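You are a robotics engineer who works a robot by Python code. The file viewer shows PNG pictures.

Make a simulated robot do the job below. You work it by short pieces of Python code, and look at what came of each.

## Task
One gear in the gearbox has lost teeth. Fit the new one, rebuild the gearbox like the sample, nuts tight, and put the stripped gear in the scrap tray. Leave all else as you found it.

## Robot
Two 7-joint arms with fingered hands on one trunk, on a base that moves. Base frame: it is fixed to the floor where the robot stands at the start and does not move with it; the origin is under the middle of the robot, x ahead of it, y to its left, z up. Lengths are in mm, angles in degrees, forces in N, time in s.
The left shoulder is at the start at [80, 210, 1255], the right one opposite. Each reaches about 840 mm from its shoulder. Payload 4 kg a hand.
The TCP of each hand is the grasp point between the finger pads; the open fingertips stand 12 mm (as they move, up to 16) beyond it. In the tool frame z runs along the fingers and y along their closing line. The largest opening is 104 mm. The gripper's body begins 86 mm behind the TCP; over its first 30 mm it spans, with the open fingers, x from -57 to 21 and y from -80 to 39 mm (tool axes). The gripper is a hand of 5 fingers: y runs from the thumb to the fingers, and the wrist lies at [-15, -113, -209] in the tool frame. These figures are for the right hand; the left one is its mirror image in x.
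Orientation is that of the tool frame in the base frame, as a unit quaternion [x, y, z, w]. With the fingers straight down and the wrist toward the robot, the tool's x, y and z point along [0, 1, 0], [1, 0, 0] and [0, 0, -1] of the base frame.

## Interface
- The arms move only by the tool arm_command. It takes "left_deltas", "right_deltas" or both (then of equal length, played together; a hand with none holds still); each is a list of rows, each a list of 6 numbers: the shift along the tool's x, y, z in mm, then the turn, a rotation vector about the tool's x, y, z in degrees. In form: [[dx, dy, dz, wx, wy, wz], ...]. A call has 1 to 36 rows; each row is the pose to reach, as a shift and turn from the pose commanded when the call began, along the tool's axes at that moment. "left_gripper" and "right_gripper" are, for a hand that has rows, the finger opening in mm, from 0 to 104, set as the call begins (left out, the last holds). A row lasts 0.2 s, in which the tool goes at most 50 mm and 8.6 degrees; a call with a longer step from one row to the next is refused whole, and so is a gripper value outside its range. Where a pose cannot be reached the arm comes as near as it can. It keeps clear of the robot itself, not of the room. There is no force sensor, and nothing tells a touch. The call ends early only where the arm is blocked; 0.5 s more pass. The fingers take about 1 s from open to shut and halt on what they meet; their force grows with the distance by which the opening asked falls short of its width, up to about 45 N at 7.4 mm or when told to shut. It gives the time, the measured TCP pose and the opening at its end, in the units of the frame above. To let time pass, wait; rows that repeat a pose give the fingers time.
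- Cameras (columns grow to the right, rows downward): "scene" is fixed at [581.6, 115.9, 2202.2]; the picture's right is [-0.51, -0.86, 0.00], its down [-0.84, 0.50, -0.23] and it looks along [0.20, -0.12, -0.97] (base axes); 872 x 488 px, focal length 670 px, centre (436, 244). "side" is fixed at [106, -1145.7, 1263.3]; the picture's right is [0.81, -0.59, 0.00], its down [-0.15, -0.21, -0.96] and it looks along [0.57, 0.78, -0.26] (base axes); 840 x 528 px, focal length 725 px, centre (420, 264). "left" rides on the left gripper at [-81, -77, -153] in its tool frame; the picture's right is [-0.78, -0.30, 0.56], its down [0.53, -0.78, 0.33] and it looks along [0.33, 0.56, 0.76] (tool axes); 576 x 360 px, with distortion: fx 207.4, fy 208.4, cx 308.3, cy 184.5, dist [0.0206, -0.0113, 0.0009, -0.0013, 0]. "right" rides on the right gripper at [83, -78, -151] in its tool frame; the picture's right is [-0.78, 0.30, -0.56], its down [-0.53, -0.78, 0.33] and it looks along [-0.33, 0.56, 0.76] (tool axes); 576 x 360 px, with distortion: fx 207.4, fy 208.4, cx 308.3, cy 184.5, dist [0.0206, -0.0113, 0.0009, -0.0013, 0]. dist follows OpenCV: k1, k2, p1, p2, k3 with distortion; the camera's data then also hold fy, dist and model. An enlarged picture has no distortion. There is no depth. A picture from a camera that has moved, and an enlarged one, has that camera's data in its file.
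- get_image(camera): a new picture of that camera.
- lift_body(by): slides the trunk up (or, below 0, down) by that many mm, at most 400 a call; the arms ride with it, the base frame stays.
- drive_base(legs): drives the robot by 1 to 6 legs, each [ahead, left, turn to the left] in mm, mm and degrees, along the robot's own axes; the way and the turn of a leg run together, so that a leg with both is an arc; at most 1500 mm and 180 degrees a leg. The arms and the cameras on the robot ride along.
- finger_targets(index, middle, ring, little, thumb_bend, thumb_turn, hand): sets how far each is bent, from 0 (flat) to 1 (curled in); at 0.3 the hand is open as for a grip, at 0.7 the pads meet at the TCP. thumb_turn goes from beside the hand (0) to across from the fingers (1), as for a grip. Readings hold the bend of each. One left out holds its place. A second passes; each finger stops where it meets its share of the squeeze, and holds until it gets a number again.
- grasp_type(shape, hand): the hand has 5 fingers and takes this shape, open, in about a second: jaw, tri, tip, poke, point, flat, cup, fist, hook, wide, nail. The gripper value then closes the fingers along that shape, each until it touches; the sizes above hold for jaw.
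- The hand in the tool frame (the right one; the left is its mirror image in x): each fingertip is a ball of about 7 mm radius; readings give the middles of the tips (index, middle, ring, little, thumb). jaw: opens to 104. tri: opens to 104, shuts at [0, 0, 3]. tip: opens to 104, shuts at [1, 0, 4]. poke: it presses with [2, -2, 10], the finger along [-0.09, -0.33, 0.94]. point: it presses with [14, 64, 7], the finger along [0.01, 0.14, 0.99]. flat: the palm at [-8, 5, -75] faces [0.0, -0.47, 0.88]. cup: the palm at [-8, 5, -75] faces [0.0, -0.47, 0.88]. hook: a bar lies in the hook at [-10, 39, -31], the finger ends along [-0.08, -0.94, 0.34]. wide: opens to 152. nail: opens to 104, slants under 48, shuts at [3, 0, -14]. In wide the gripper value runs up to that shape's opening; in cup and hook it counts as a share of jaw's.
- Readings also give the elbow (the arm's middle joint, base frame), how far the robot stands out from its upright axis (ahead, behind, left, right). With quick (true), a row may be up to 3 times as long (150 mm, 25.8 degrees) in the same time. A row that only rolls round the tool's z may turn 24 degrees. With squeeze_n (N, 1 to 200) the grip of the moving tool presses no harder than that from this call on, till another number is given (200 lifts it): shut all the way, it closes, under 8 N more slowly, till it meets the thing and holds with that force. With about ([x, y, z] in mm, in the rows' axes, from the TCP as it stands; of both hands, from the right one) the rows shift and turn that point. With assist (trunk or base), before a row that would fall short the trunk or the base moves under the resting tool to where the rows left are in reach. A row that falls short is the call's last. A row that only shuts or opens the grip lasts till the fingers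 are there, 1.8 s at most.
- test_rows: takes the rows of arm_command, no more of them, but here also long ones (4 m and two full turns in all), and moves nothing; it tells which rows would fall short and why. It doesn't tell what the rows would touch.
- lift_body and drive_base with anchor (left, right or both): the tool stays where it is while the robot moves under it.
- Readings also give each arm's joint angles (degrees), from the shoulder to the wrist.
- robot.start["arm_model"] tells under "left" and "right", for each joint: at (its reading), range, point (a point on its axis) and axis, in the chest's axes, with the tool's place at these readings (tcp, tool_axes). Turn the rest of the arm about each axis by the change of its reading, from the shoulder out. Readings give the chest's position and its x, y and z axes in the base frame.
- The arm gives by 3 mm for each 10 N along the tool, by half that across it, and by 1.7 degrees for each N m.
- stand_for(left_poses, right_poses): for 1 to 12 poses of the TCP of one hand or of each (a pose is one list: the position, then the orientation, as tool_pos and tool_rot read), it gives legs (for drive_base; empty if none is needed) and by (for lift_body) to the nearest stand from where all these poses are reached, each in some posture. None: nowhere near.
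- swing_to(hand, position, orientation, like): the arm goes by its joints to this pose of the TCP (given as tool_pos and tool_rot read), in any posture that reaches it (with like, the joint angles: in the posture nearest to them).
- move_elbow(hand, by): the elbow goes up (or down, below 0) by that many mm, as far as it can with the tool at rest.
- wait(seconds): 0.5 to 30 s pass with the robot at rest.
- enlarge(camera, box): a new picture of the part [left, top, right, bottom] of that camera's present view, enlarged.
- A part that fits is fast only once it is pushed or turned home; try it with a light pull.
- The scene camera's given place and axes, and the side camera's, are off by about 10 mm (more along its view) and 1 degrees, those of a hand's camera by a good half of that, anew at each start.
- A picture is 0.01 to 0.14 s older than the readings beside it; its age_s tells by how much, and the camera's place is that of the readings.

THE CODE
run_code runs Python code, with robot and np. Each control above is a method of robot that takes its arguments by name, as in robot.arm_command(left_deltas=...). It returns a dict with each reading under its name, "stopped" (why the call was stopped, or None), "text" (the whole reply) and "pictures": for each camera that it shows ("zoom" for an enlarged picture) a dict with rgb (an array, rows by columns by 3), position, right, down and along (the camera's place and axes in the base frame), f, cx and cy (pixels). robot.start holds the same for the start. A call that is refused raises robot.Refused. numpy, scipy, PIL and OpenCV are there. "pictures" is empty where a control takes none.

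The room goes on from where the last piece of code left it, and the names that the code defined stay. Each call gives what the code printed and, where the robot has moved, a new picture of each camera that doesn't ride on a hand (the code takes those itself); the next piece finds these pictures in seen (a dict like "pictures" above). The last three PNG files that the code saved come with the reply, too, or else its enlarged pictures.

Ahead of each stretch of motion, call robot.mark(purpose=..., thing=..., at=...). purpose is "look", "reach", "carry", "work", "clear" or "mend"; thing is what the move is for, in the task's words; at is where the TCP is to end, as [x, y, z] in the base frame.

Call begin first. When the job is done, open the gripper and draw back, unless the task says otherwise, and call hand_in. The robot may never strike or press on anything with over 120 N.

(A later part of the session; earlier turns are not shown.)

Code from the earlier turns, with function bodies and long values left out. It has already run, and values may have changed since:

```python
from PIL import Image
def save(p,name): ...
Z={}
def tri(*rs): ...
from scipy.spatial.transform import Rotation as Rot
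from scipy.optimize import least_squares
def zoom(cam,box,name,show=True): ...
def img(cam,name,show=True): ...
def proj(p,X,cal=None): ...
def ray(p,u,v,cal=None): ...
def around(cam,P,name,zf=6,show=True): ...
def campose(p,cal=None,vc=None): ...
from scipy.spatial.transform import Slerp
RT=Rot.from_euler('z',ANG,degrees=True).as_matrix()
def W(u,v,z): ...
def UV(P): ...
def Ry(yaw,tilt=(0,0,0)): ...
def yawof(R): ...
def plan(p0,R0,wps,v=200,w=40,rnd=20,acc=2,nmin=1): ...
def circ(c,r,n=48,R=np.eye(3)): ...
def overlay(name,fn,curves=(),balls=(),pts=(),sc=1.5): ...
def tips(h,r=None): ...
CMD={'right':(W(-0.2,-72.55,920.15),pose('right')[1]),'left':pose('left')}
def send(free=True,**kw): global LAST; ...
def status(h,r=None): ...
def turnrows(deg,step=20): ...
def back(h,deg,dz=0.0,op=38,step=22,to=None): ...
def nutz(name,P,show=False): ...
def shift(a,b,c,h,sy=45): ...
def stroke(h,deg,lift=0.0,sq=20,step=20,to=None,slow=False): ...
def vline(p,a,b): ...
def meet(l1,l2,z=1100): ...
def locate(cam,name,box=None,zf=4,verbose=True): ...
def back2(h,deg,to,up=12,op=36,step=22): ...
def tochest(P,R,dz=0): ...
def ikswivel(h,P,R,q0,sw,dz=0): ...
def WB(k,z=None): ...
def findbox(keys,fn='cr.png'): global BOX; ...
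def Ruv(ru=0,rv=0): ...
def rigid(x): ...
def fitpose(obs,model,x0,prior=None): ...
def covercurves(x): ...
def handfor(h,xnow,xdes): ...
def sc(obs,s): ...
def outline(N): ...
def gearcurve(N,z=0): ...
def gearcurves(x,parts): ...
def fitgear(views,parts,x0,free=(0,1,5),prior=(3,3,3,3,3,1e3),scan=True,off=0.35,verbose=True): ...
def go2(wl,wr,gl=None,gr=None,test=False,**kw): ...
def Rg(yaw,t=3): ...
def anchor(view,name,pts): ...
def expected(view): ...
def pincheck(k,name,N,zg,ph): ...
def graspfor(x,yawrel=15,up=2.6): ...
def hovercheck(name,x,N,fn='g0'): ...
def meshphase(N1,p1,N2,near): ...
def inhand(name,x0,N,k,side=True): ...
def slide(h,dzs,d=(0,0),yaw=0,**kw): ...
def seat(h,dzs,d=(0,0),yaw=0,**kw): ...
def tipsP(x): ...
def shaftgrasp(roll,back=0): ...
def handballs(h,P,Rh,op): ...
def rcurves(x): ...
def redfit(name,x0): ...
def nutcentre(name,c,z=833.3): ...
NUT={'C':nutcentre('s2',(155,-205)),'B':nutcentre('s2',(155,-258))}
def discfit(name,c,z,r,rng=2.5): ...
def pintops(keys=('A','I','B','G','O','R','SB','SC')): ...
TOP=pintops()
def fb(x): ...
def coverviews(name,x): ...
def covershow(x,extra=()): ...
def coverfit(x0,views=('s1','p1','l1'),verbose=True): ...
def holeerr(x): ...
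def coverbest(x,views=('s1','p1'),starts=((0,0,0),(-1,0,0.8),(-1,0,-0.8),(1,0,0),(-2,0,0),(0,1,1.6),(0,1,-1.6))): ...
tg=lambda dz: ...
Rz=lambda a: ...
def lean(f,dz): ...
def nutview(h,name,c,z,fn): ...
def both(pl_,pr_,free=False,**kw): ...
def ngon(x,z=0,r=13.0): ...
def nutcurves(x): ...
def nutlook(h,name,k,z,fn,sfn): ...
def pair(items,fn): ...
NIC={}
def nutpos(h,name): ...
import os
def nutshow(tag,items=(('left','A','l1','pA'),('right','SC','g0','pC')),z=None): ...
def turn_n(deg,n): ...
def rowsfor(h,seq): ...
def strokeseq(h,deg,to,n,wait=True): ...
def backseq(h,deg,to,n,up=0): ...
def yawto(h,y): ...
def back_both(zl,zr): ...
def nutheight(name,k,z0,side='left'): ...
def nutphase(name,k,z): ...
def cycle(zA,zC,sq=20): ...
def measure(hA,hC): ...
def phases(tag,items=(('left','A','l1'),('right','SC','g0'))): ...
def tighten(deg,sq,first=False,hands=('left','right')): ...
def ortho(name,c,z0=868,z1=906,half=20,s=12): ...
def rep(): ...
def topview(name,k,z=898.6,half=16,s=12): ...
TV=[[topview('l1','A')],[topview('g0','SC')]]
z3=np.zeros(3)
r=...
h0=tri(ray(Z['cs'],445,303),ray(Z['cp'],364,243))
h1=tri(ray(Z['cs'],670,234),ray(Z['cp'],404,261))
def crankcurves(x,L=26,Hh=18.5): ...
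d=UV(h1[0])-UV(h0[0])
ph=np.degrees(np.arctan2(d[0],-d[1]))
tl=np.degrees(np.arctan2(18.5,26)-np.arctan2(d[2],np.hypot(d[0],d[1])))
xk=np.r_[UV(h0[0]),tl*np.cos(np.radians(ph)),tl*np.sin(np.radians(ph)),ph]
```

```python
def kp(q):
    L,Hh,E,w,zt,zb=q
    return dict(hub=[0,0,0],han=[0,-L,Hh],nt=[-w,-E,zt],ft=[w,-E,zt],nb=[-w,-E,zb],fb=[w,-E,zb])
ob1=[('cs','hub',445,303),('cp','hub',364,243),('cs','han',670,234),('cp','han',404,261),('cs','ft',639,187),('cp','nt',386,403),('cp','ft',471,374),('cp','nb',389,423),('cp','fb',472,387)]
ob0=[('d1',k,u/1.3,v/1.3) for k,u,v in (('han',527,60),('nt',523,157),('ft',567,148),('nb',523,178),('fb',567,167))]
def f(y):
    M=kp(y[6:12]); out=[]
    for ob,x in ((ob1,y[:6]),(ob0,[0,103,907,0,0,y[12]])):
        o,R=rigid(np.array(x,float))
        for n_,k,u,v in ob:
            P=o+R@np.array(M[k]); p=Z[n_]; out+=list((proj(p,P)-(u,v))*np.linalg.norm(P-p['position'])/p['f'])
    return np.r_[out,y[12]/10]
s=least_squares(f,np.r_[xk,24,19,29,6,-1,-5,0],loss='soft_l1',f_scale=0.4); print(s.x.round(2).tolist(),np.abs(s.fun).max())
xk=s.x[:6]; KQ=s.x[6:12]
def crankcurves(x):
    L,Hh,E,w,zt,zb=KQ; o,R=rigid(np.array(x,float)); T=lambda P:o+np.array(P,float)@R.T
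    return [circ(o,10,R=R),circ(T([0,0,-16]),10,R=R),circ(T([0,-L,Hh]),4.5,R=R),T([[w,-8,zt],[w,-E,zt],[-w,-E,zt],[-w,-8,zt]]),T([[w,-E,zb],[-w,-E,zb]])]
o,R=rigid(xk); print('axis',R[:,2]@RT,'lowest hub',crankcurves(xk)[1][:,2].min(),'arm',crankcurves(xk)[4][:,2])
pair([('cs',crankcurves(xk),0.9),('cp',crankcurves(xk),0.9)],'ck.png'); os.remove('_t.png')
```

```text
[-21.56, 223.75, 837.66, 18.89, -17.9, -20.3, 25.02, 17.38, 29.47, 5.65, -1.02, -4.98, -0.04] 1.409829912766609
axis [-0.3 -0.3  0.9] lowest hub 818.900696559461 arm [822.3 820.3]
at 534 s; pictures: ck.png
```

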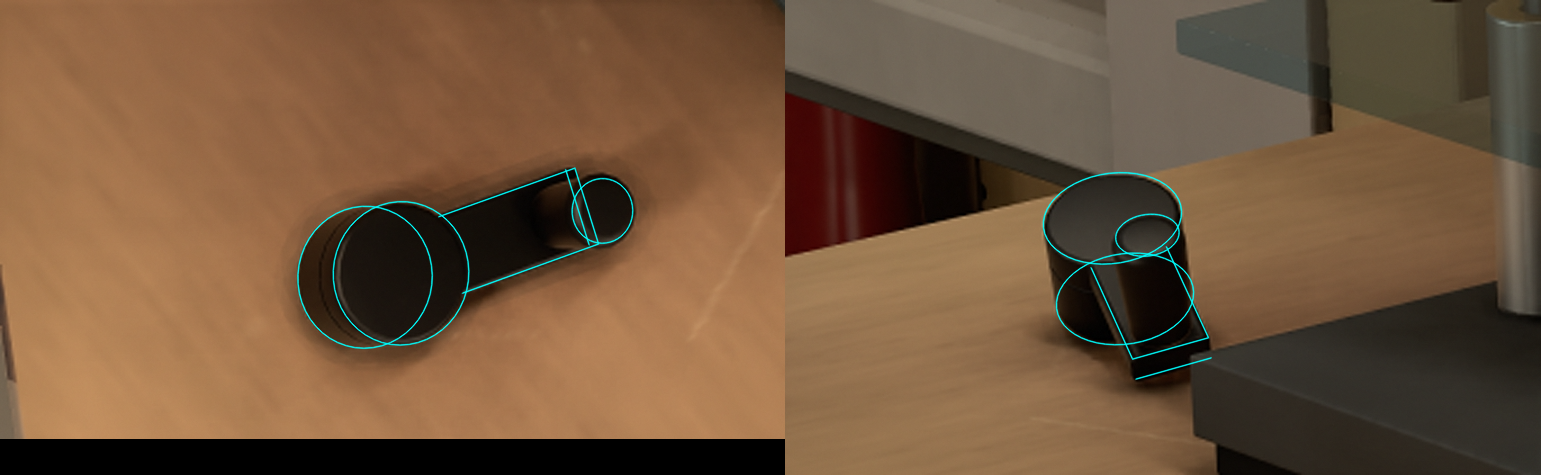

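```python
def hubgrasp(x,back=0,yaw=0,dz=2.0):
    o,R=rigid(np.array(x,float)); Rh=R@RT.T@Ry(yaw); return o+(back-dz)*R[:,2]-0.8*Rh[:,1],Rh
Pk,Rk=hubgrasp(xk,20); Pk0,_=hubgrasp(xk)
BLk=handballs('left',Pk0,Rk,30); U=np.array([UV(b[:3]) for b in BLk]); 
m=(np.abs(U[:,0])<52+BLk[:,3])&(U[:,1]<159+BLk[:,3]); print('over the gearbox: lowest',(U[m,2]-BLk[m,3]).min() if m.any() else None,'lowest of all',(U[:,2]-BLk[:,3]).min())
robot.mark(purpose='clear',thing='nuts',at=[float(v) for v in CMD['right'][0]+[0,0,25]])
pL,RL=CMD['left']; pR,RR=CMD['right']
wl=[(pL+[0,0,26],RL,70),(W(-15,195,935),Ry(-75)),(hubgrasp(xk,62)[0]+RT@[0,6,0],Rk),(Pk,Rk,90)]
wr=[(pR+[0,0,26],RR,70),(W(110,-200,925),Ry(0)),(W(*NUT['B'],885),Ry(50)),(W(*NUT['B'],853),Ry(55),90)]
ok=go2(wl+[(Pk0,Rk)],wr+[(W(*NUT['B'],830),Ry(55))],test=True)
if ok:
    both([CMD['left']],[CMD['right']],left_gripper=31,right_gripper=36)
    robot.mark(purpose='reach',thing='crank and last nut',at=[float(v) for v in Pk0])
    go2(wl,wr)
    locate('left','L82'); around('left',W(*xk[:3]),'l1',3.6,False); Z['l1']['view']='L82'
    overlay('l1','l1.png',crankcurves(xk),tips('left'),sc=1.5)
    nutview('right','R82',NUT['B'],833.3,'g0'); print(expected('R82'))
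    print(measure(900,900)); pair([('pA',[],0.9),('pC',[],0.9)],'nSC.png'); os.remove('_t.png')
```

```text
over the gearbox: lowest None lowest of all 821.2364363849485
22 every row is in reach
left fingertips at the last pose, as now bent (base frame): [[754.0, 209.0, 831.0], [757.0, 225.0, 837.0], [726.0, 221.0, 897.0], [724.0, 229.0, 906.0], [728.0, 221.0, 828.0]]
right fingertips at the last pose, as now bent (base frame): [[984.0, -215.0, 825.0], [1001.0, -222.0, 826.0], [1007.0, -248.0, 888.0], [1017.0, -254.0, 894.0], [982.0, -245.0, 828.0]]
left t 540.6 cmd [-27.6 217.9 853.1] -22.5 err [ 0.4 -1.7 -2.3] [-0.  -0.1 -0.1] w 29.7 stopped None
   tips [-8.5, 22.5, 3.4] [7.3, 22.8, 3.7] [0.1, -23.9, 2.9] q [98.7, 34.2, -136.1, 98.4, -25.6, -39.6, 36.9] elbow [-426.4  382.4 1092.6] chestz 1333.9
right t 540.6 cmd [ 152.9 -255.6  853.1] 54.9 err [-2.   0.7  0.4] [-0.2  0.2 -0.3] w 37.0 stopped None
   tips [8.9, 25.0, 4.5] [-7.8, 25.7, 4.5] [-0.2, -26.0, 2.9] q [8.9, 48.9, 27.9, 28.6, 17.0, -70.3, -89.2] elbow [-174.5 -237.5 1122.6] chestz 1333.9
L82_0 49 [0.8 4.9] [0.5 1.1]
L82 n 49 corr [-0.26, -0.33, 1.21, -0.04, -0.0, -0.02] med 0.051
R82_0 78 [ 0.3 -1.5] [0.8 0.5]
R82 n 78 corr [-1.03, -1.52, 0.54, 0.07, 0.12, 0.11] med 0.072
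(array([ 152. , -253.8,  851.2]), array([-1.5,  2.2]))
(899.9, 899.6)
at 541 s; pictures: scene, side, l1.png, g0.png, nSC.png
```

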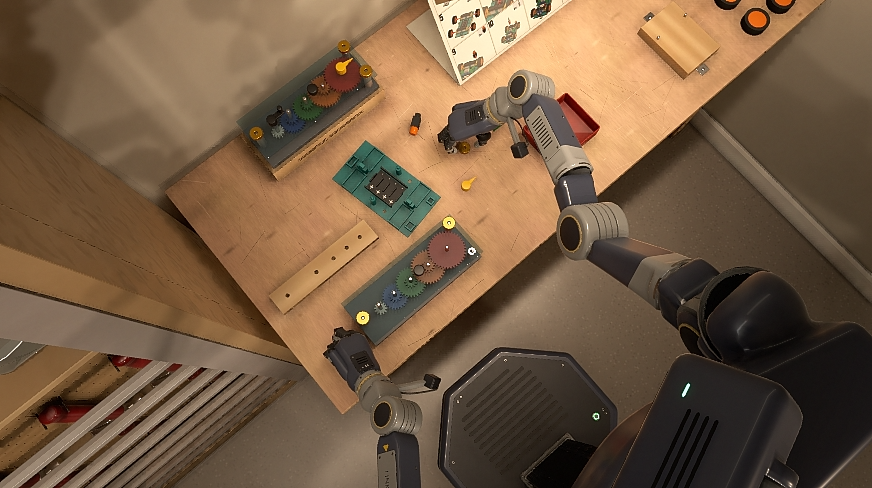

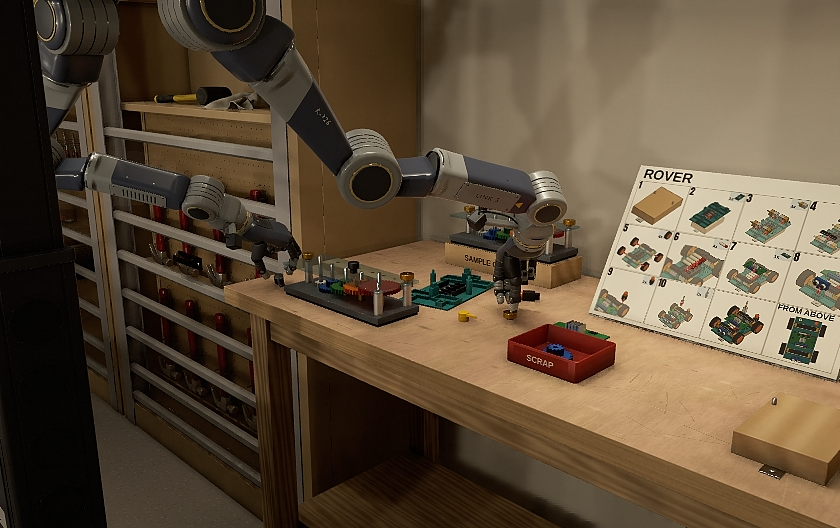

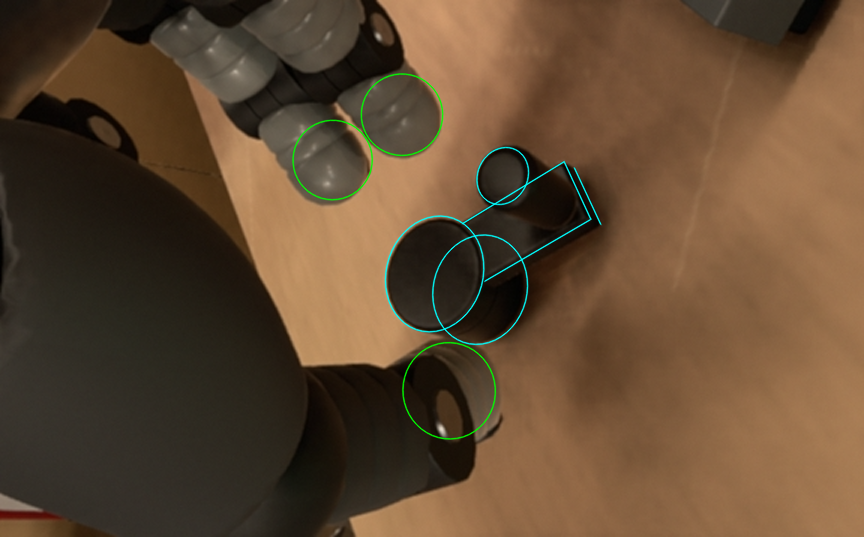

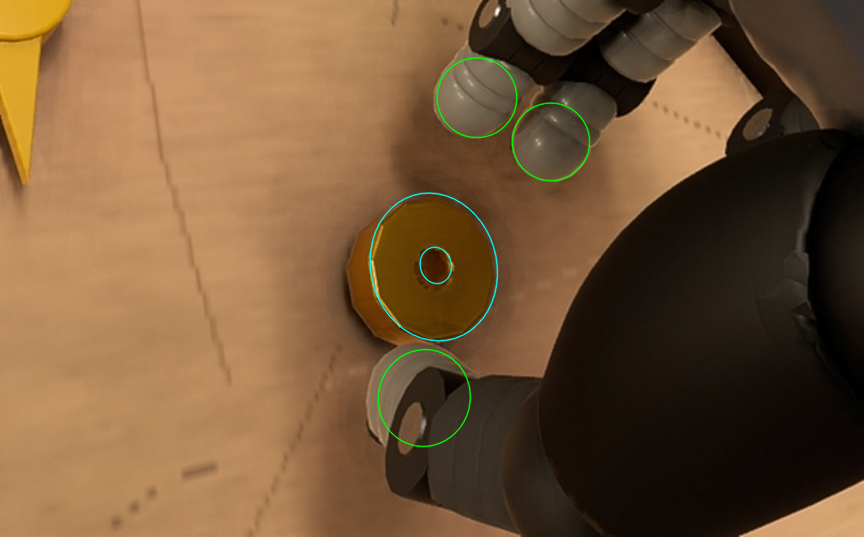

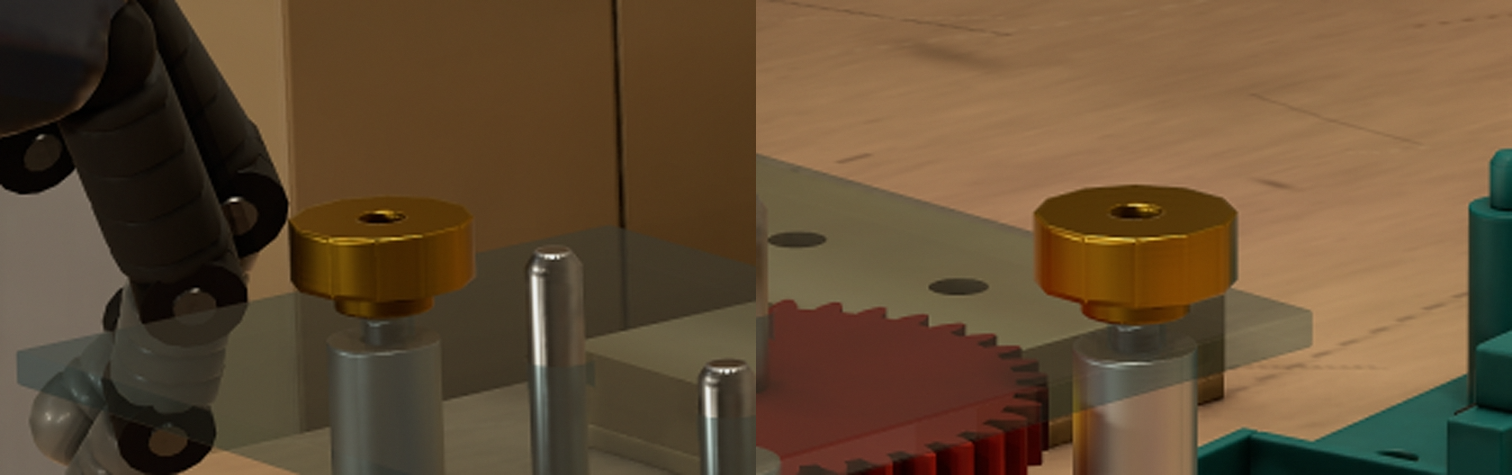

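```python
o,R=rigid(xk); oc,Rc=campose(Z['l1']); Pf=oc+Rc@NIC['left']; q=R.T@(Pf-o); print('finger centre in crank frame',q)
dl=R@(np.array([0,0,-1.3])-q); print(dl@RT)
oc,Rc=campose(Z['g0']); Pf=UV(oc+Rc@NIC['right']); print('right',Pf)
dr=np.r_[(NUT['B']-np.array([152.0,-253.8]))*0.9+[0,0.4],-20.9]
pL,RL=CMD['left']; pR,RR=CMD['right']; fr=(0.3,0.7,0.93,1); lat=dl-R[:,2]*(dl@R[:,2])
both([(pL+lat*min(1,2*f)+(dl-lat)*f,RL) for f in fr],[(pR+RT@dr*f,RR) for f in fr])
both([CMD['left']]*2,[CMD['right']]*2,left_gripper=13,right_gripper=19.5,squeeze_n=15); status('left'); status('right')
locate('left','L83'); around('left',W(*xk[:3]),'l1',3.6,False); Z['l1']['view']='L83'; overlay('l1','l1.png',crankcurves(xk),sc=1.5)
around('right',W(*NUT['B'],833),'g0',3.6,True); around('side',W(*xk[:3]),'cp',14,False); overlay('cp','cp.png',crankcurves(xk),sc=1.0)
```

```text
finger centre in crank frame [-0.4 -0.1 15.6]
[  5.5   5.3 -15. ]
right [ 154.7 -254.6  852.1]
left t 543.5 cmd [-22.1 223.2 838.1] -22.5 err [-0.4  0.7  0.1] [-0.1  0.2  0.1] w 14.4 stopped None
   tips [-7.5, 12.5, 2.4] [8.5, 14.2, 3.8] [0.2, -14.4, 2.4] q [91.7, 37.1, -134.5, 94.7, -27.7, -39.0, 45.5] elbow [-403.7  398.8 1104.7] chestz 1333.5
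right t 543.5 cmd [ 154.2 -257.   832.2] 54.9 err [ 0.8 -0.4  1. ] [-0.1  0.1 -0.1] w 18.5 stopped None
   tips [9.0, 15.3, 3.7] [-8.5, 14.4, 3.1] [0.4, -17.5, 1.8] q [11.2, 51.2, 27.9, 20.0, 16.9, -65.1, -92.0] elbow [-164.1 -246.4 1132.5] chestz 1333.5
L83_0 20 [-1.5 -1.4] [0.3 0.6]
L83 n 20 corr [0.62, -0.7, -0.93, -0.0, -0.06, -0.01] med 0.054
at 544 s; pictures: scene, side, l1.png, g0.png, cp.png
```

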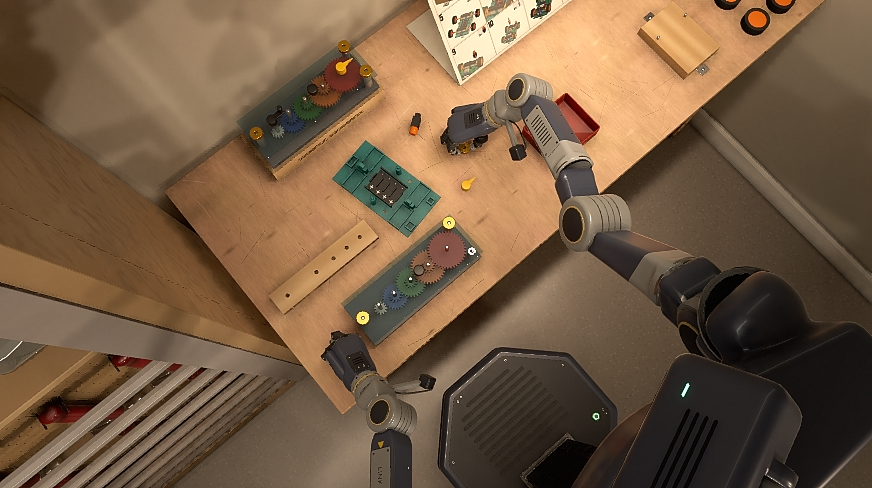

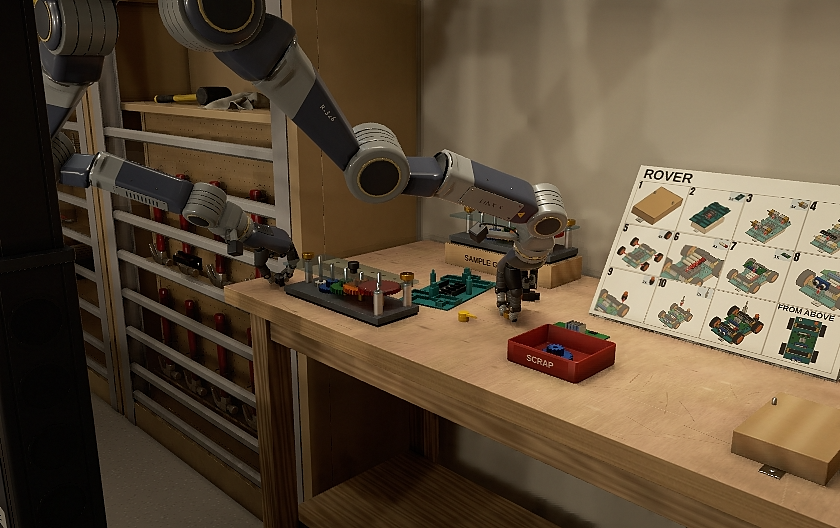

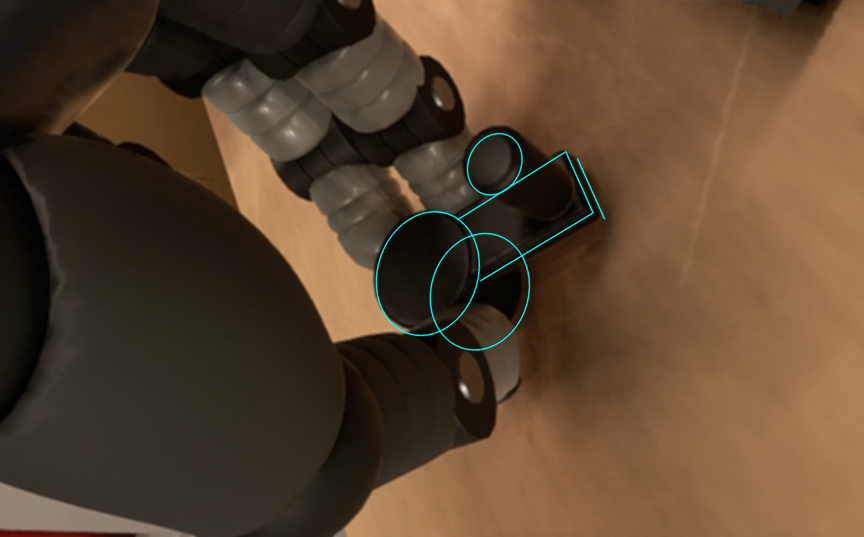

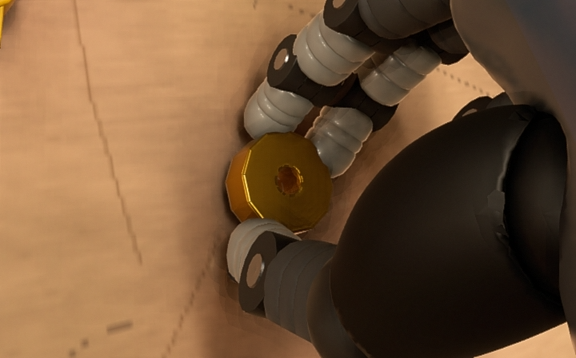

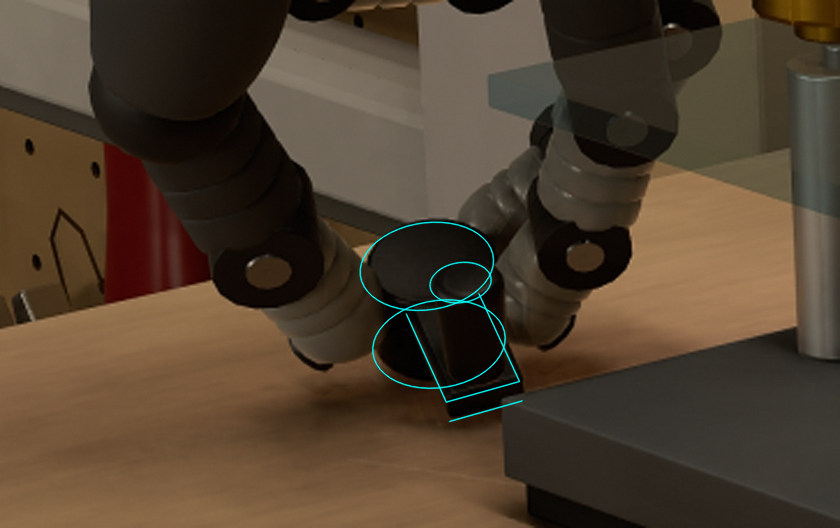

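```python
import inspect
print(TOP); print(xk); print(NIC)
print({h:(UV(CMD[h][0]) if True else None) for h in CMD})
```

```text
{'A': array([ -1.3, 143.2]), 'I': array([ -1.5, 103.3]), 'B': array([-1.6, 65.5]), 'G': array([-1.1, 23.3]), 'O': array([ -1.8, -22.2]), 'R': array([ -0.5, -72.2]), 'SB': array([ -36.1, -108.4]), 'SC': array([  35.7, -108. ])}
[-21.6 223.7 837.7  18.9 -17.9 -20.3]
{'right': array([ -2.6,  35.4, 186.4]), 'left': array([ -2.6,  32.5, 182.2])}
{'right': array([ 154.2, -257. ,  832.2]), 'left': array([-22.1, 223.2, 838.1])}
at 544 s; pictures: none, as the robot has not moved
```

```python
img('scene','s0'); img('side','s1'); around('side',W(0,20,880),'s2',4)
print(sorted(Z.keys()))
```

```text
'L9_7', 'L9_8', 'L9_9', 'R10_0', 'R10_1', 'R10_10', 'R10_11', 'R10_2', 'R10_3', 'R10_4', 'R10_5', 'R10_6', 'R10_7', 'R10_8', 'R10_9', 'R11_0', 'R11_1', 'R11_10', 'R11_11', 'R11_2', 'R11_3', 'R11_4', 'R11_5', 'R11_6', 'R11_7', 'R11_8', 'R11_9', 'R12_0', 'R12_1', 'R12_10', 'R12_11', 'R12_2', 'R12_3', 'R12_4', 'R12_5', 'R12_6', 'R12_7', 'R12_8', 'R12_9', 'R13_0', 'R13_1', 'R13_10', 'R13_11', 'R13_2', 'R13_3', 'R13_4', 'R13_5', 'R13_6', 'R13_7', 'R13_8', 'R13_9', 'R14_0', 'R14_1', 'R14_10', 'R14_11', 'R14_2', 'R14_3', 'R14_4', 'R14_5', 'R14_6', 'R14_7', 'R14_8', 'R14_9', 'R15_0', 'R15_1', 'R15_10', 'R15_11', 'R15_2', 'R15_3', 'R15_4', 'R15_5', 'R15_6', 'R15_7', 'R15_8', 'R15_9', 'R16_0', 'R16_1', 'R16_10', 'R16_11', 'R16_2', 'R16_3', 'R16_4', 'R16_5', 'R16_6', 'R16_7', 'R16_8', 'R16_9', 'R17_0', 'R17_1', 'R17_10', 'R17_11', 'R17_2', 'R17_3', 'R17_4', 'R17_5', 'R17_6', 'R17_7', 'R17_8', 'R17_9', 'R18_0', 'R18_1', 'R18_10', 'R18_11', 'R18_2', 'R18_3', 'R18_4', 'R18_5', 'R18_6', 'R18_7', 'R18_8', 'R18_9', 'R19_0', 'R19_1', 'R19_10', 'R19_11', 'R19_2', 'R19_3', 'R19_4',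 'R19_5', 'R19_6', 'R19_7', 'R19_8', 'R19_9', 'R20_0', 'R20_1', 'R20_10', 'R20_11', 'R20_2', 'R20_3', 'R20_4', 'R20_5', 'R20_6', 'R20_7', 'R20_8', 'R20_9', 'R21_0', 'R21_1', 'R21_10', 'R21_11', 'R21_2', 'R21_3', 'R21_4', 'R21_5', 'R21_6', 'R21_7', 'R21_8', 'R21_9', 'R22_0', 'R22_1', 'R22_10', 'R22_11', 'R22_2', 'R22_3', 'R22_4', 'R22_5', 'R22_6', 'R22_7', 'R22_8', 'R22_9', 'R23_0', 'R23_1', 'R23_10', 'R23_11', 'R23_2', 'R23_3', 'R23_4', 'R23_5', 'R23_6', 'R23_7', 'R23_8', 'R23_9', 'R24_0', 'R24_1', 'R24_10', 'R24_11', 'R24_2', 'R24_3', 'R24_4', 'R24_5', 'R24_6', 'R24_7', 'R24_8', 'R24_9', 'R25_0', 'R25_1', 'R25_10', 'R25_11', 'R25_2', 'R25_3', 'R25_4', 'R25_5', 'R25_6', 'R25_7', 'R25_8', 'R25_9', 'R26_0', 'R26_1', 'R26_10', 'R26_11', 'R26_2', 'R26_3', 'R26_4', 'R26_5', 'R26_6', 'R26_7', 'R26_8', 'R26_9', 'R27_0', 'R27_1', 'R27_10', 'R27_11', 'R27_2', 'R27_3', 'R27_4', 'R27_5', 'R27_6', 'R27_7', 'R27_8', 'R27_9', 'R28_0', 'R28_1', 'R28_10', 'R28_11', 'R28_2', 'R28_3', 'R28_4', 'R28_5', 'R28_6', 'R28_7', 'R28_8', 'R28_9', 'R29_0', 'R29_1', 'R29_10', 'R29_11', 'R29_2', 'R29_3', 'R29_4', 'R29_5', 'R29_6', 'R29_7', 'R29_8', 'R29_9', 'R30_0', 'R30_1', 'R30_10', 'R30_11', 'R30_2', 'R30_3', 'R30_4', 'R30_5', 'R30_6', 'R30_7', 'R30_8', 'R30_9', 'R31_0', 'R31_1', 'R31_10', 'R31_11', 'R31_2', 'R31_3', 'R31_4', 'R31_5', 'R31_6', 'R31_7', 'R31_8', 'R31_9', 'R32_0', 'R32_1', 'R32_10', 'R32_11', 'R32_2', 'R32_3', 'R32_4', 'R32_5', 'R32_6', 'R32_7', 'R32_8', 'R32_9', 'R33_0', 'R33_1', 'R33_10', 'R33_11', 'R33_2', 'R33_3', 'R33_4', 'R33_5', 'R33_6', 'R33_7', 'R33_8', 'R33_9', 'R34_0', 'R34_1', 'R34_10', 'R34_11', 'R34_2', 'R34_3', 'R34_4', 'R34_5', 'R34_6', 'R34_7', 'R34_8', 'R34_9', 'R35_0', 'R35_1', 'R35_10', 'R35_11', 'R35_2', 'R35_3', 'R35_4', 'R35_5', 'R35_6', 'R35_7', 'R35_8', 'R35_9',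 'R36_0', 'R36_1', 'R36_10', 'R36_11', 'R36_2', 'R36_3', 'R36_4', 'R36_5', 'R36_6', 'R36_7', 'R36_8', 'R36_9', 'R37_0', 'R37_1', 'R37_10', 'R37_11', 'R37_2', 'R37_3', 'R37_4', 'R37_5', 'R37_6', 'R37_7', 'R37_8', 'R37_9', 'R38_0', 'R38_1', 'R38_10', 'R38_11', 'R38_2', 'R38_3', 'R38_4', 'R38_5', 'R38_6', 'R38_7', 'R38_8', 'R38_9', 'R39_0', 'R39_1', 'R39_10', 'R39_11', 'R39_2', 'R39_3', 'R39_4', 'R39_5', 'R39_6', 'R39_7', 'R39_8', 'R39_9', 'R40_0', 'R40_1', 'R40_10', 'R40_11', 'R40_2', 'R40_3', 'R40_4', 'R40_5', 'R40_6', 'R40_7', 'R40_8', 'R40_9', 'R41_0', 'R41_1', 'R41_10', 'R41_11', 'R41_2', 'R41_3', 'R41_4', 'R41_5', 'R41_6', 'R41_7', 'R41_8', 'R41_9', 'R42_0', 'R42_1', 'R42_10', 'R42_11', 'R42_2', 'R42_3', 'R42_4', 'R42_5', 'R42_6', 'R42_7', 'R42_8', 'R42_9', 'R43_0', 'R43_1', 'R43_10', 'R43_11', 'R43_2', 'R43_3', 'R43_4', 'R43_5', 'R43_6', 'R43_7', 'R43_8', 'R43_9', 'R44_0', 'R44_1', 'R44_10', 'R44_11', 'R44_2', 'R44_3', 'R44_4', 'R44_5', 'R44_6', 'R44_7', 'R44_8', 'R44_9', 'R45_0', 'R45_1', 'R45_10', 'R45_11', 'R45_2', 'R45_3', 'R45_4', 'R45_5', 'R45_6', 'R45_7', 'R45_8', 'R45_9', 'R46_0', 'R46_1', 'R46_10', 'R46_11', 'R46_2', 'R46_3', 'R46_4', 'R46_5', 'R46_6', 'R46_7', 'R46_8', 'R46_9', 'R52_0', 'R52_1', 'R52_10', 'R52_11', 'R52_2', 'R52_3', 'R52_4', 'R52_5', 'R52_6', 'R52_7', 'R52_8', 'R52_9', 'R53_0', 'R53_1', 'R53_10', 'R53_11', 'R53_2', 'R53_3', 'R53_4', 'R53_5', 'R53_6', 'R53_7', 'R53_8', 'R53_9', 'R54_0', 'R54_1', 'R54_10', 'R54_11', 'R54_2', 'R54_3', 'R54_4', 'R54_5', 'R54_6', 'R54_7', 'R54_8', 'R54_9', 'R55_0', 'R55_1', 'R55_10', 'R55_11', 'R55_2', 'R55_3', 'R55_4', 'R55_5', 'R55_6', 'R55_7', 'R55_8', 'R55_9', 'R56_0', 'R56_1', 'R56_10', 'R56_11', 'R56_2', 'R56_3', 'R56_4', 'R56_5', 'R56_6', 'R56_7', 'R56_8', 'R56_9', 'R57_0', 'R57_1', 'R57_10', 'R57_11', 'R57_2',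 'R57_3', 'R57_4', 'R57_5', 'R57_6', 'R57_7', 'R57_8', 'R57_9', 'R58_0', 'R58_1', 'R58_10', 'R58_11', 'R58_2', 'R58_3', 'R58_4', 'R58_5', 'R58_6', 'R58_7', 'R58_8', 'R58_9', 'R5_0', 'R5_1', 'R5_10', 'R5_11', 'R5_2', 'R5_3', 'R5_4', 'R5_5', 'R5_6', 'R5_7', 'R5_8', 'R5_9', 'R5h1', 'R5h5', 'R5nutB', 'R5nutC', 'R5ptr', 'R5shB', 'R5shG', 'R5shO', 'R67_0', 'R67_1', 'R67_10', 'R67_11', 'R67_2', 'R67_3', 'R67_4', 'R67_5', 'R67_6', 'R67_7', 'R67_8', 'R67_9', 'R68_0', 'R68_1', 'R68_10', 'R68_11', 'R68_2', 'R68_3', 'R68_4', 'R68_5', 'R68_6', 'R68_7', 'R68_8', 'R68_9', 'R69_0', 'R69_1', 'R69_10', 'R69_11', 'R69_2', 'R69_3', 'R69_4', 'R69_5', 'R69_6', 'R69_7', 'R69_8', 'R69_9', 'R6_0', 'R6_1', 'R6_10', 'R6_11', 'R6_2', 'R6_3', 'R6_4', 'R6_5', 'R6_6', 'R6_7', 'R6_8', 'R6_9', 'R6b', 'R70_0', 'R70_1', 'R70_10', 'R70_11', 'R70_2', 'R70_3', 'R70_4', 'R70_5', 'R70_6', 'R70_7', 'R70_8', 'R70_9', 'R71_0', 'R71_1', 'R71_10', 'R71_11', 'R71_2', 'R71_3', 'R71_4', 'R71_5', 'R71_6', 'R71_7', 'R71_8', 'R71_9', 'R72_0', 'R72_1', 'R72_10', 'R72_11', 'R72_2', 'R72_3', 'R72_4', 'R72_5', 'R72_6', 'R72_7', 'R72_8', 'R72_9', 'R73_0', 'R73_1', 'R73_10', 'R73_11', 'R73_2', 'R73_3', 'R73_4', 'R73_5', 'R73_6', 'R73_7', 'R73_8', 'R73_9', 'R74_0', 'R74_1', 'R74_10', 'R74_11', 'R74_2', 'R74_3', 'R74_4', 'R74_5', 'R74_6', 'R74_7', 'R74_8', 'R74_9', 'R75_0', 'R75_1', 'R75_10', 'R75_11', 'R75_2', 'R75_3', 'R75_4', 'R75_5', 'R75_6', 'R75_7', 'R75_8', 'R75_9', 'R76_0', 'R76_1', 'R76_10', 'R76_11', 'R76_2', 'R76_3', 'R76_4', 'R76_5', 'R76_6', 'R76_7', 'R76_8', 'R76_9', 'R77_0', 'R77_1', 'R77_10', 'R77_11', 'R77_2', 'R77_3', 'R77_4', 'R77_5', 'R77_6', 'R77_7', 'R77_8', 'R77_9', 'R78_0', 'R78_1', 'R78_10', 'R78_11', 'R78_2', 'R78_3', 'R78_4', 'R78_5', 'R78_6', 'R78_7', 'R78_8', 'R78_9', 'R79_0', 'R79_1', 'R79_10', 'R79_11',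 'R79_2', 'R79_3', 'R79_4', 'R79_5', 'R79_6', 'R79_7', 'R79_8', 'R79_9', 'R7_0', 'R7_1', 'R7_10', 'R7_11', 'R7_2', 'R7_3', 'R7_4', 'R7_5', 'R7_6', 'R7_7', 'R7_8', 'R7_9', 'R80_0', 'R80_1', 'R80_10', 'R80_11', 'R80_2', 'R80_3', 'R80_4', 'R80_5', 'R80_6', 'R80_7', 'R80_8', 'R80_9', 'R81_0', 'R81_1', 'R81_10', 'R81_11', 'R81_2', 'R81_3', 'R81_4', 'R81_5', 'R81_6', 'R81_7', 'R81_8', 'R81_9', 'R82_0', 'R82_1', 'R82_10', 'R82_11', 'R82_2', 'R82_3', 'R82_4', 'R82_5', 'R82_6', 'R82_7', 'R82_8', 'R82_9', 'R8_0', 'R8_1', 'R8_10', 'R8_11', 'R8_2', 'R8_3', 'R8_4', 'R8_5', 'R8_6', 'R8_7', 'R8_8', 'R8_9', 'R8b', 'R9_0', 'R9_1', 'R9_10', 'R9_11', 'R9_2', 'R9_3', 'R9_4', 'R9_5', 'R9_6', 'R9_7', 'R9_8', 'R9_9', 'R9b', 'S', 'SC1_0', 'SC1_1', 'SC1_2', 'SC1_3', 'SC1_4', 'SC1_5', 'SC1_6', 'SC1_7', 'SC1_8', 'SC2_0', 'SC2_1', 'SC2_2', 'SC2_3', 'SC2_4', 'SC2_5', 'SD1_0', 'SD1_1', 'SD1_2', 'SD1_3', 'SD1_4', 'SD1_5', 'SDa', 'SDp', '_t', 'a', 'a0', 'b', 'c0', 'c1', 'c2', 'c3', 'c4', 'c5', 'cp', 'cs', 'cv0', 'cv1', 'cv2', 'd1', 'd2', 'd3', 'd4', 'd5', 'fbA', 'fbB', 'fbG', 'fbI', 'fbO', 'fbR', 'fbSB', 'fbSC', 'g0', 'g0a', 'g1', 'g2', 'g3', 'gsB', 'gsG', 'gsO', 'h1', 'h2', 'h3', 'k0', 'k1', 'k10', 'k2', 'k3', 'k4', 'k5', 'k6', 'k7', 'k8', 'k9', 'l0', 'l1', 'l1a', 'l2', 'l3', 'l5', 'l_old', 'm0', 'm1', 'm2', 'n0', 'n1', 'n2', 'n3', 'n4', 'o0', 'o1', 'p0', 'p1', 'pA', 'pA0', 'pC', 'pC0', 'q1', 'q2', 'q3', 'q4', 'r0', 'r1', 'r2', 'r3', 'r4', 'r5', 'r_a', 'rg0', 's0', 's1', 's2', 's3', 's4', 'samp', 't1', 't2']
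at 544 s; pictures: s0.png, s1.png, s2.png
```

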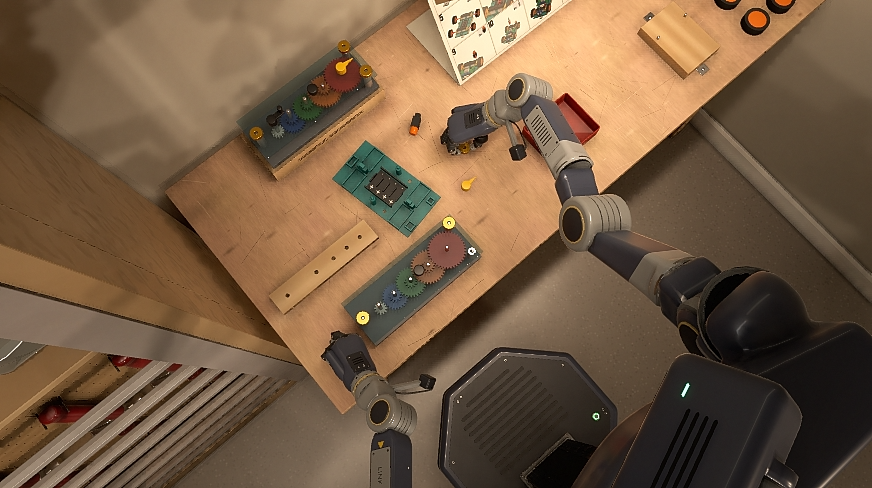

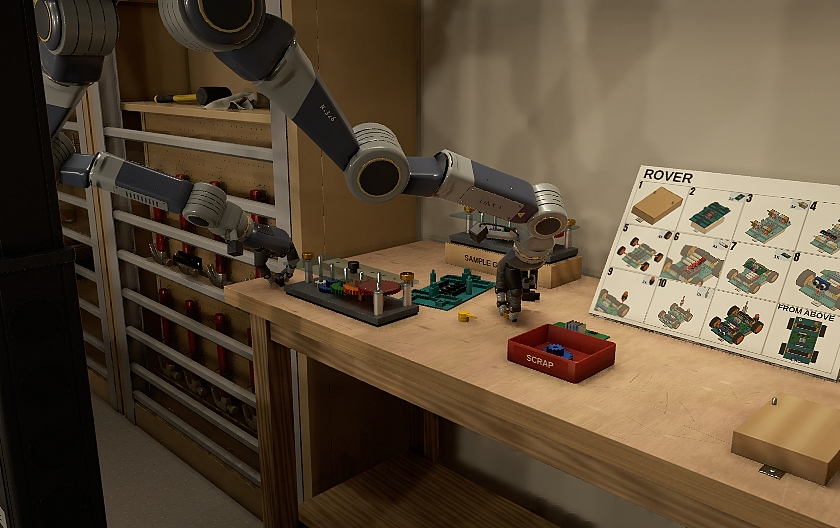

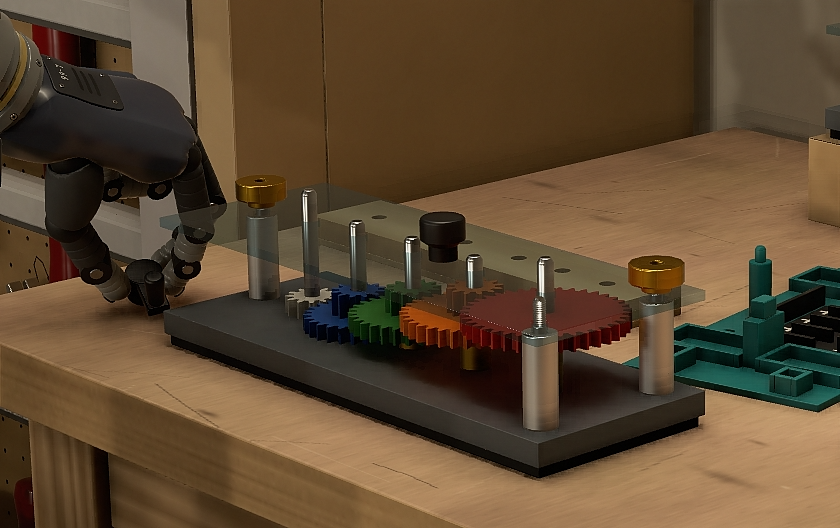

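```python
save(Z['d1'],'a1.png'); save(Z['d3'],'a2.png'); around('scene',W(280,10,920),'s3',4.5)
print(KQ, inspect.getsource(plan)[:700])
for h in ('left','right'): status(h)
```

```text
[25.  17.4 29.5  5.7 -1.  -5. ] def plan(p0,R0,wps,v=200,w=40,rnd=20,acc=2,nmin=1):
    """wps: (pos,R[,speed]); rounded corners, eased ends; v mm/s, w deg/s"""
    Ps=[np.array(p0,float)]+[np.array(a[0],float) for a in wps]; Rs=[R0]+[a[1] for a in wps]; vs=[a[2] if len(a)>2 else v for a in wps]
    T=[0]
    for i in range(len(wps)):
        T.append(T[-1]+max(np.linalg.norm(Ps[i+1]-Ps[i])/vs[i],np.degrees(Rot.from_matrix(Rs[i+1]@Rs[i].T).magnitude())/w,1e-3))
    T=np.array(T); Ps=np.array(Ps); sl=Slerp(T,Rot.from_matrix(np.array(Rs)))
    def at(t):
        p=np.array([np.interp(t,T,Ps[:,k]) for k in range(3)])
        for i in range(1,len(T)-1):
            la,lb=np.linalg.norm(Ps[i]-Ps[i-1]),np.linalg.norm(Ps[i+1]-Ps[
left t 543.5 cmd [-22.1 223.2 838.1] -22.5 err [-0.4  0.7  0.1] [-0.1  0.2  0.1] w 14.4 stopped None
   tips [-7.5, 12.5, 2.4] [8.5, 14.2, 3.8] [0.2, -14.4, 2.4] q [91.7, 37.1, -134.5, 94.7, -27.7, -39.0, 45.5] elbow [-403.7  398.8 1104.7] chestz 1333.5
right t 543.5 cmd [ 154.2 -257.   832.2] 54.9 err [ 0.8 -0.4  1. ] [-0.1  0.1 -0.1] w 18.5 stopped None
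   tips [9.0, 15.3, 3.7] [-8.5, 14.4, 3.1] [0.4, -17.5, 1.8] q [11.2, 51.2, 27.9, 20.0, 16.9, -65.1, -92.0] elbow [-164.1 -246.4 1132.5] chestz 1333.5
at 544 s; pictures: a1.png, a2.png, s3.png
```

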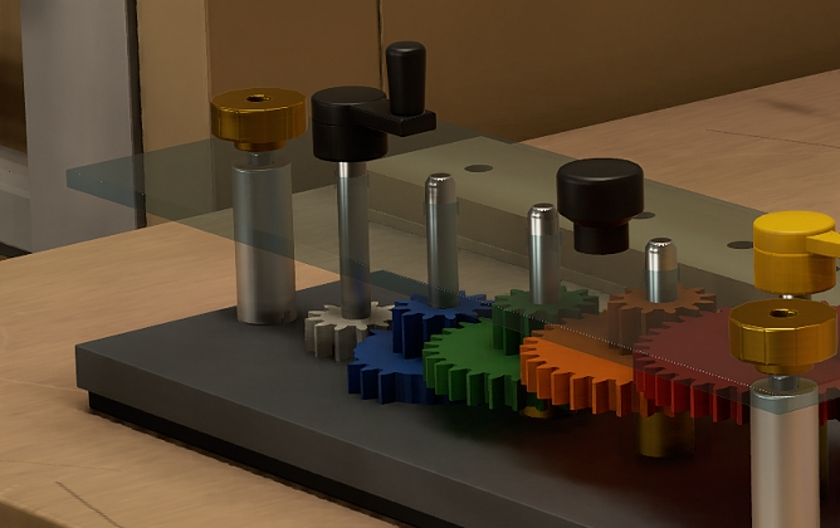

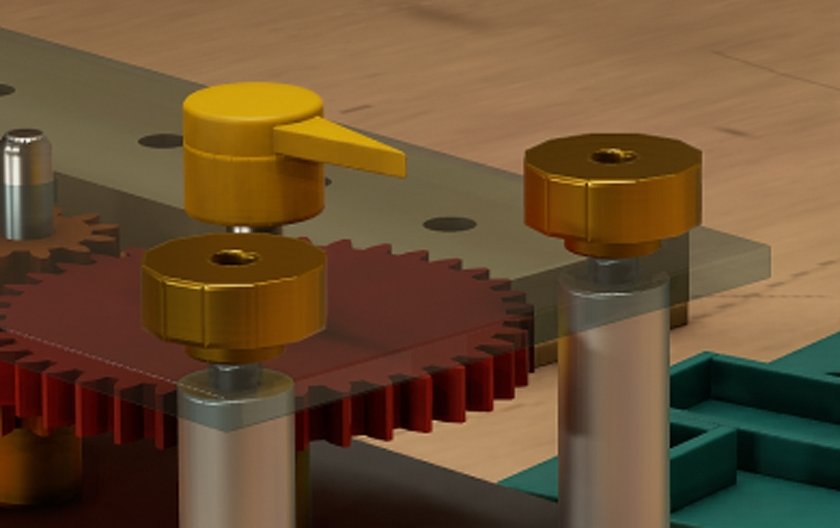

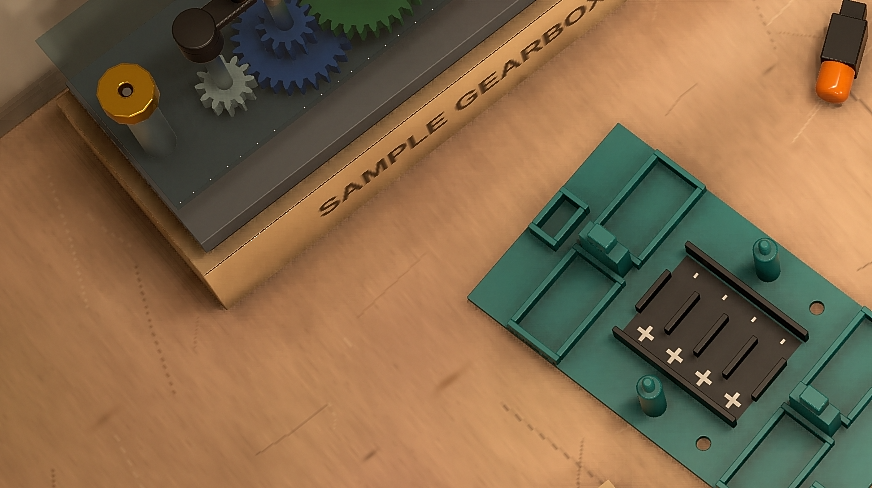

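```python
pL,RL=CMD['left']; pR,RR=CMD['right']
pH,RH=handfor('left',xk,[*TOP['I'],922,0,0,0])
print(UV(pH),yawof(RH), (RH[:,2]@RT))
sl=Slerp([0,1],Rot.from_matrix(np.array([RL,RH])))
wl=[(pL+[0,0,20],RL,100),(W(-20,215,925),sl(0.6).as_matrix()),(W(-8,150,940),RH),(pH+[0,0,12],RH,150),(pH,RH,60)]
pB=W(TOP['SB'][0]-0.7,TOP['SB'][1]-2.0,917)
wr=[(pR+[0,0,20],RR,100),(W(130,-240,935),Ry(72)),(pB+[0,0,20],Ry(120)),(pB,Ry(120),60)]
go2(wl,wr,test=True)
print(NIC, nutpos('right','Rn0'))
```

```text
[ -1.7 102.8 922.7] -0.026685927326505876 [ 0. -0. -1.]
12 every row is in reach
left fingertips at the last pose, as now bent (base frame): [[793.0, 95.0, 920.0], [793.0, 112.0, 919.0], [770.0, 124.0, 986.0], [768.0, 135.0, 991.0], [766.0, 99.0, 920.0]]
right fingertips at the last pose, as now bent (base frame): [[762.0, -109.0, 912.0], [776.0, -98.0, 913.0], [802.0, -105.0, 978.0], [810.0, -98.0, 983.0], [789.0, -129.0, 914.0]]
Rn0_0 44 [ 0.3 -0.8] [0.3 0.4]
{'right': array([ -2.6,  35.4, 186.4]), 'left': array([ -2.6,  32.5, 182.2])} [ 157.4 -256.4  831.6]
at 544 s; pictures: scene, side, 2778_zoom.png, 2779_zoom.png, 2780_zoom.png
```

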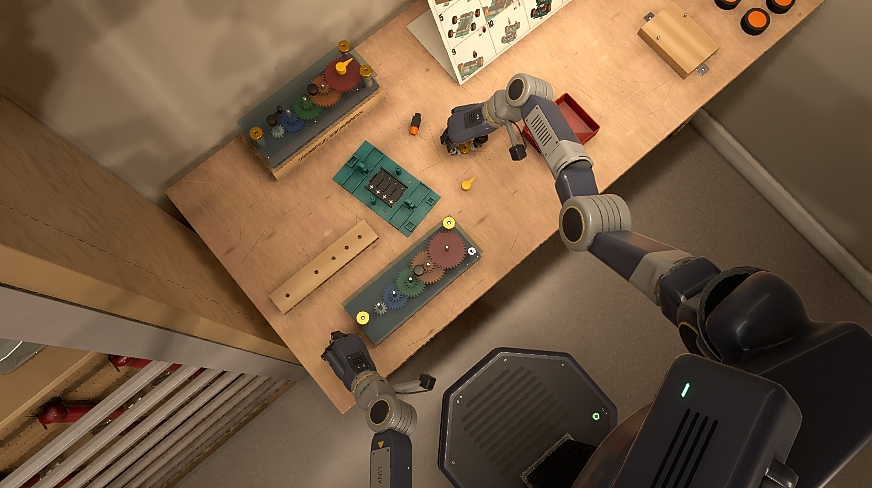

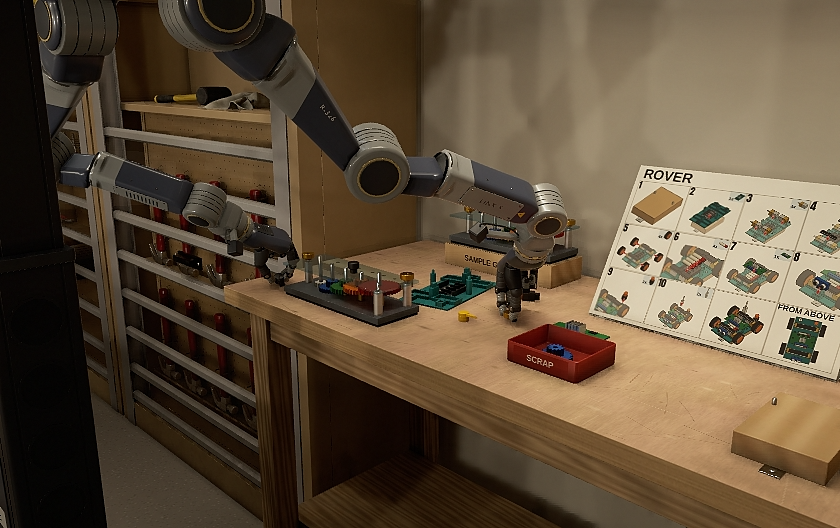

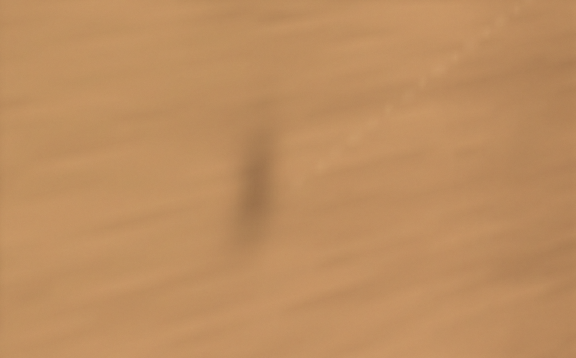

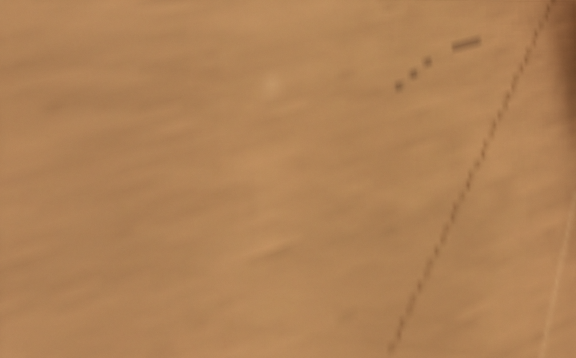

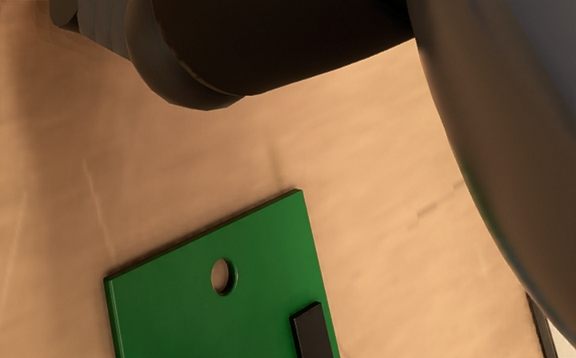

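```python
around('right',W(155,-257,833.3),'g0',3.6,False); Z['g0']['view']='Rn0'
cB=nutcentre('g0',[156,-257]); print(cB)
locate('left','Lk0'); around('left',W(*xk[:3]),'l1',3.2,False); Z['l1']['view']='Lk0'
around('side',W(*xk[:3]),'k1',12,False)
pair([('g0',[circ(W(*cB,833.3),13),circ(W(*cB,833.3),3.2)],1.5)],'a1.png')
pair([('l1',crankcurves(xk),1.5),('k1',crankcurves(xk),1.0)],'a2.png'); os.remove('_t.png')
```

```text
[ 153.  -256.3]
Lk0_0 20 [-1.5 -1.4] [0.3 0.6]
Lk0 n 20 corr [0.66, -0.62, -1.02, -0.0, -0.07, -0.01] med 0.053
at 544 s; pictures: a1.png, a2.png
```

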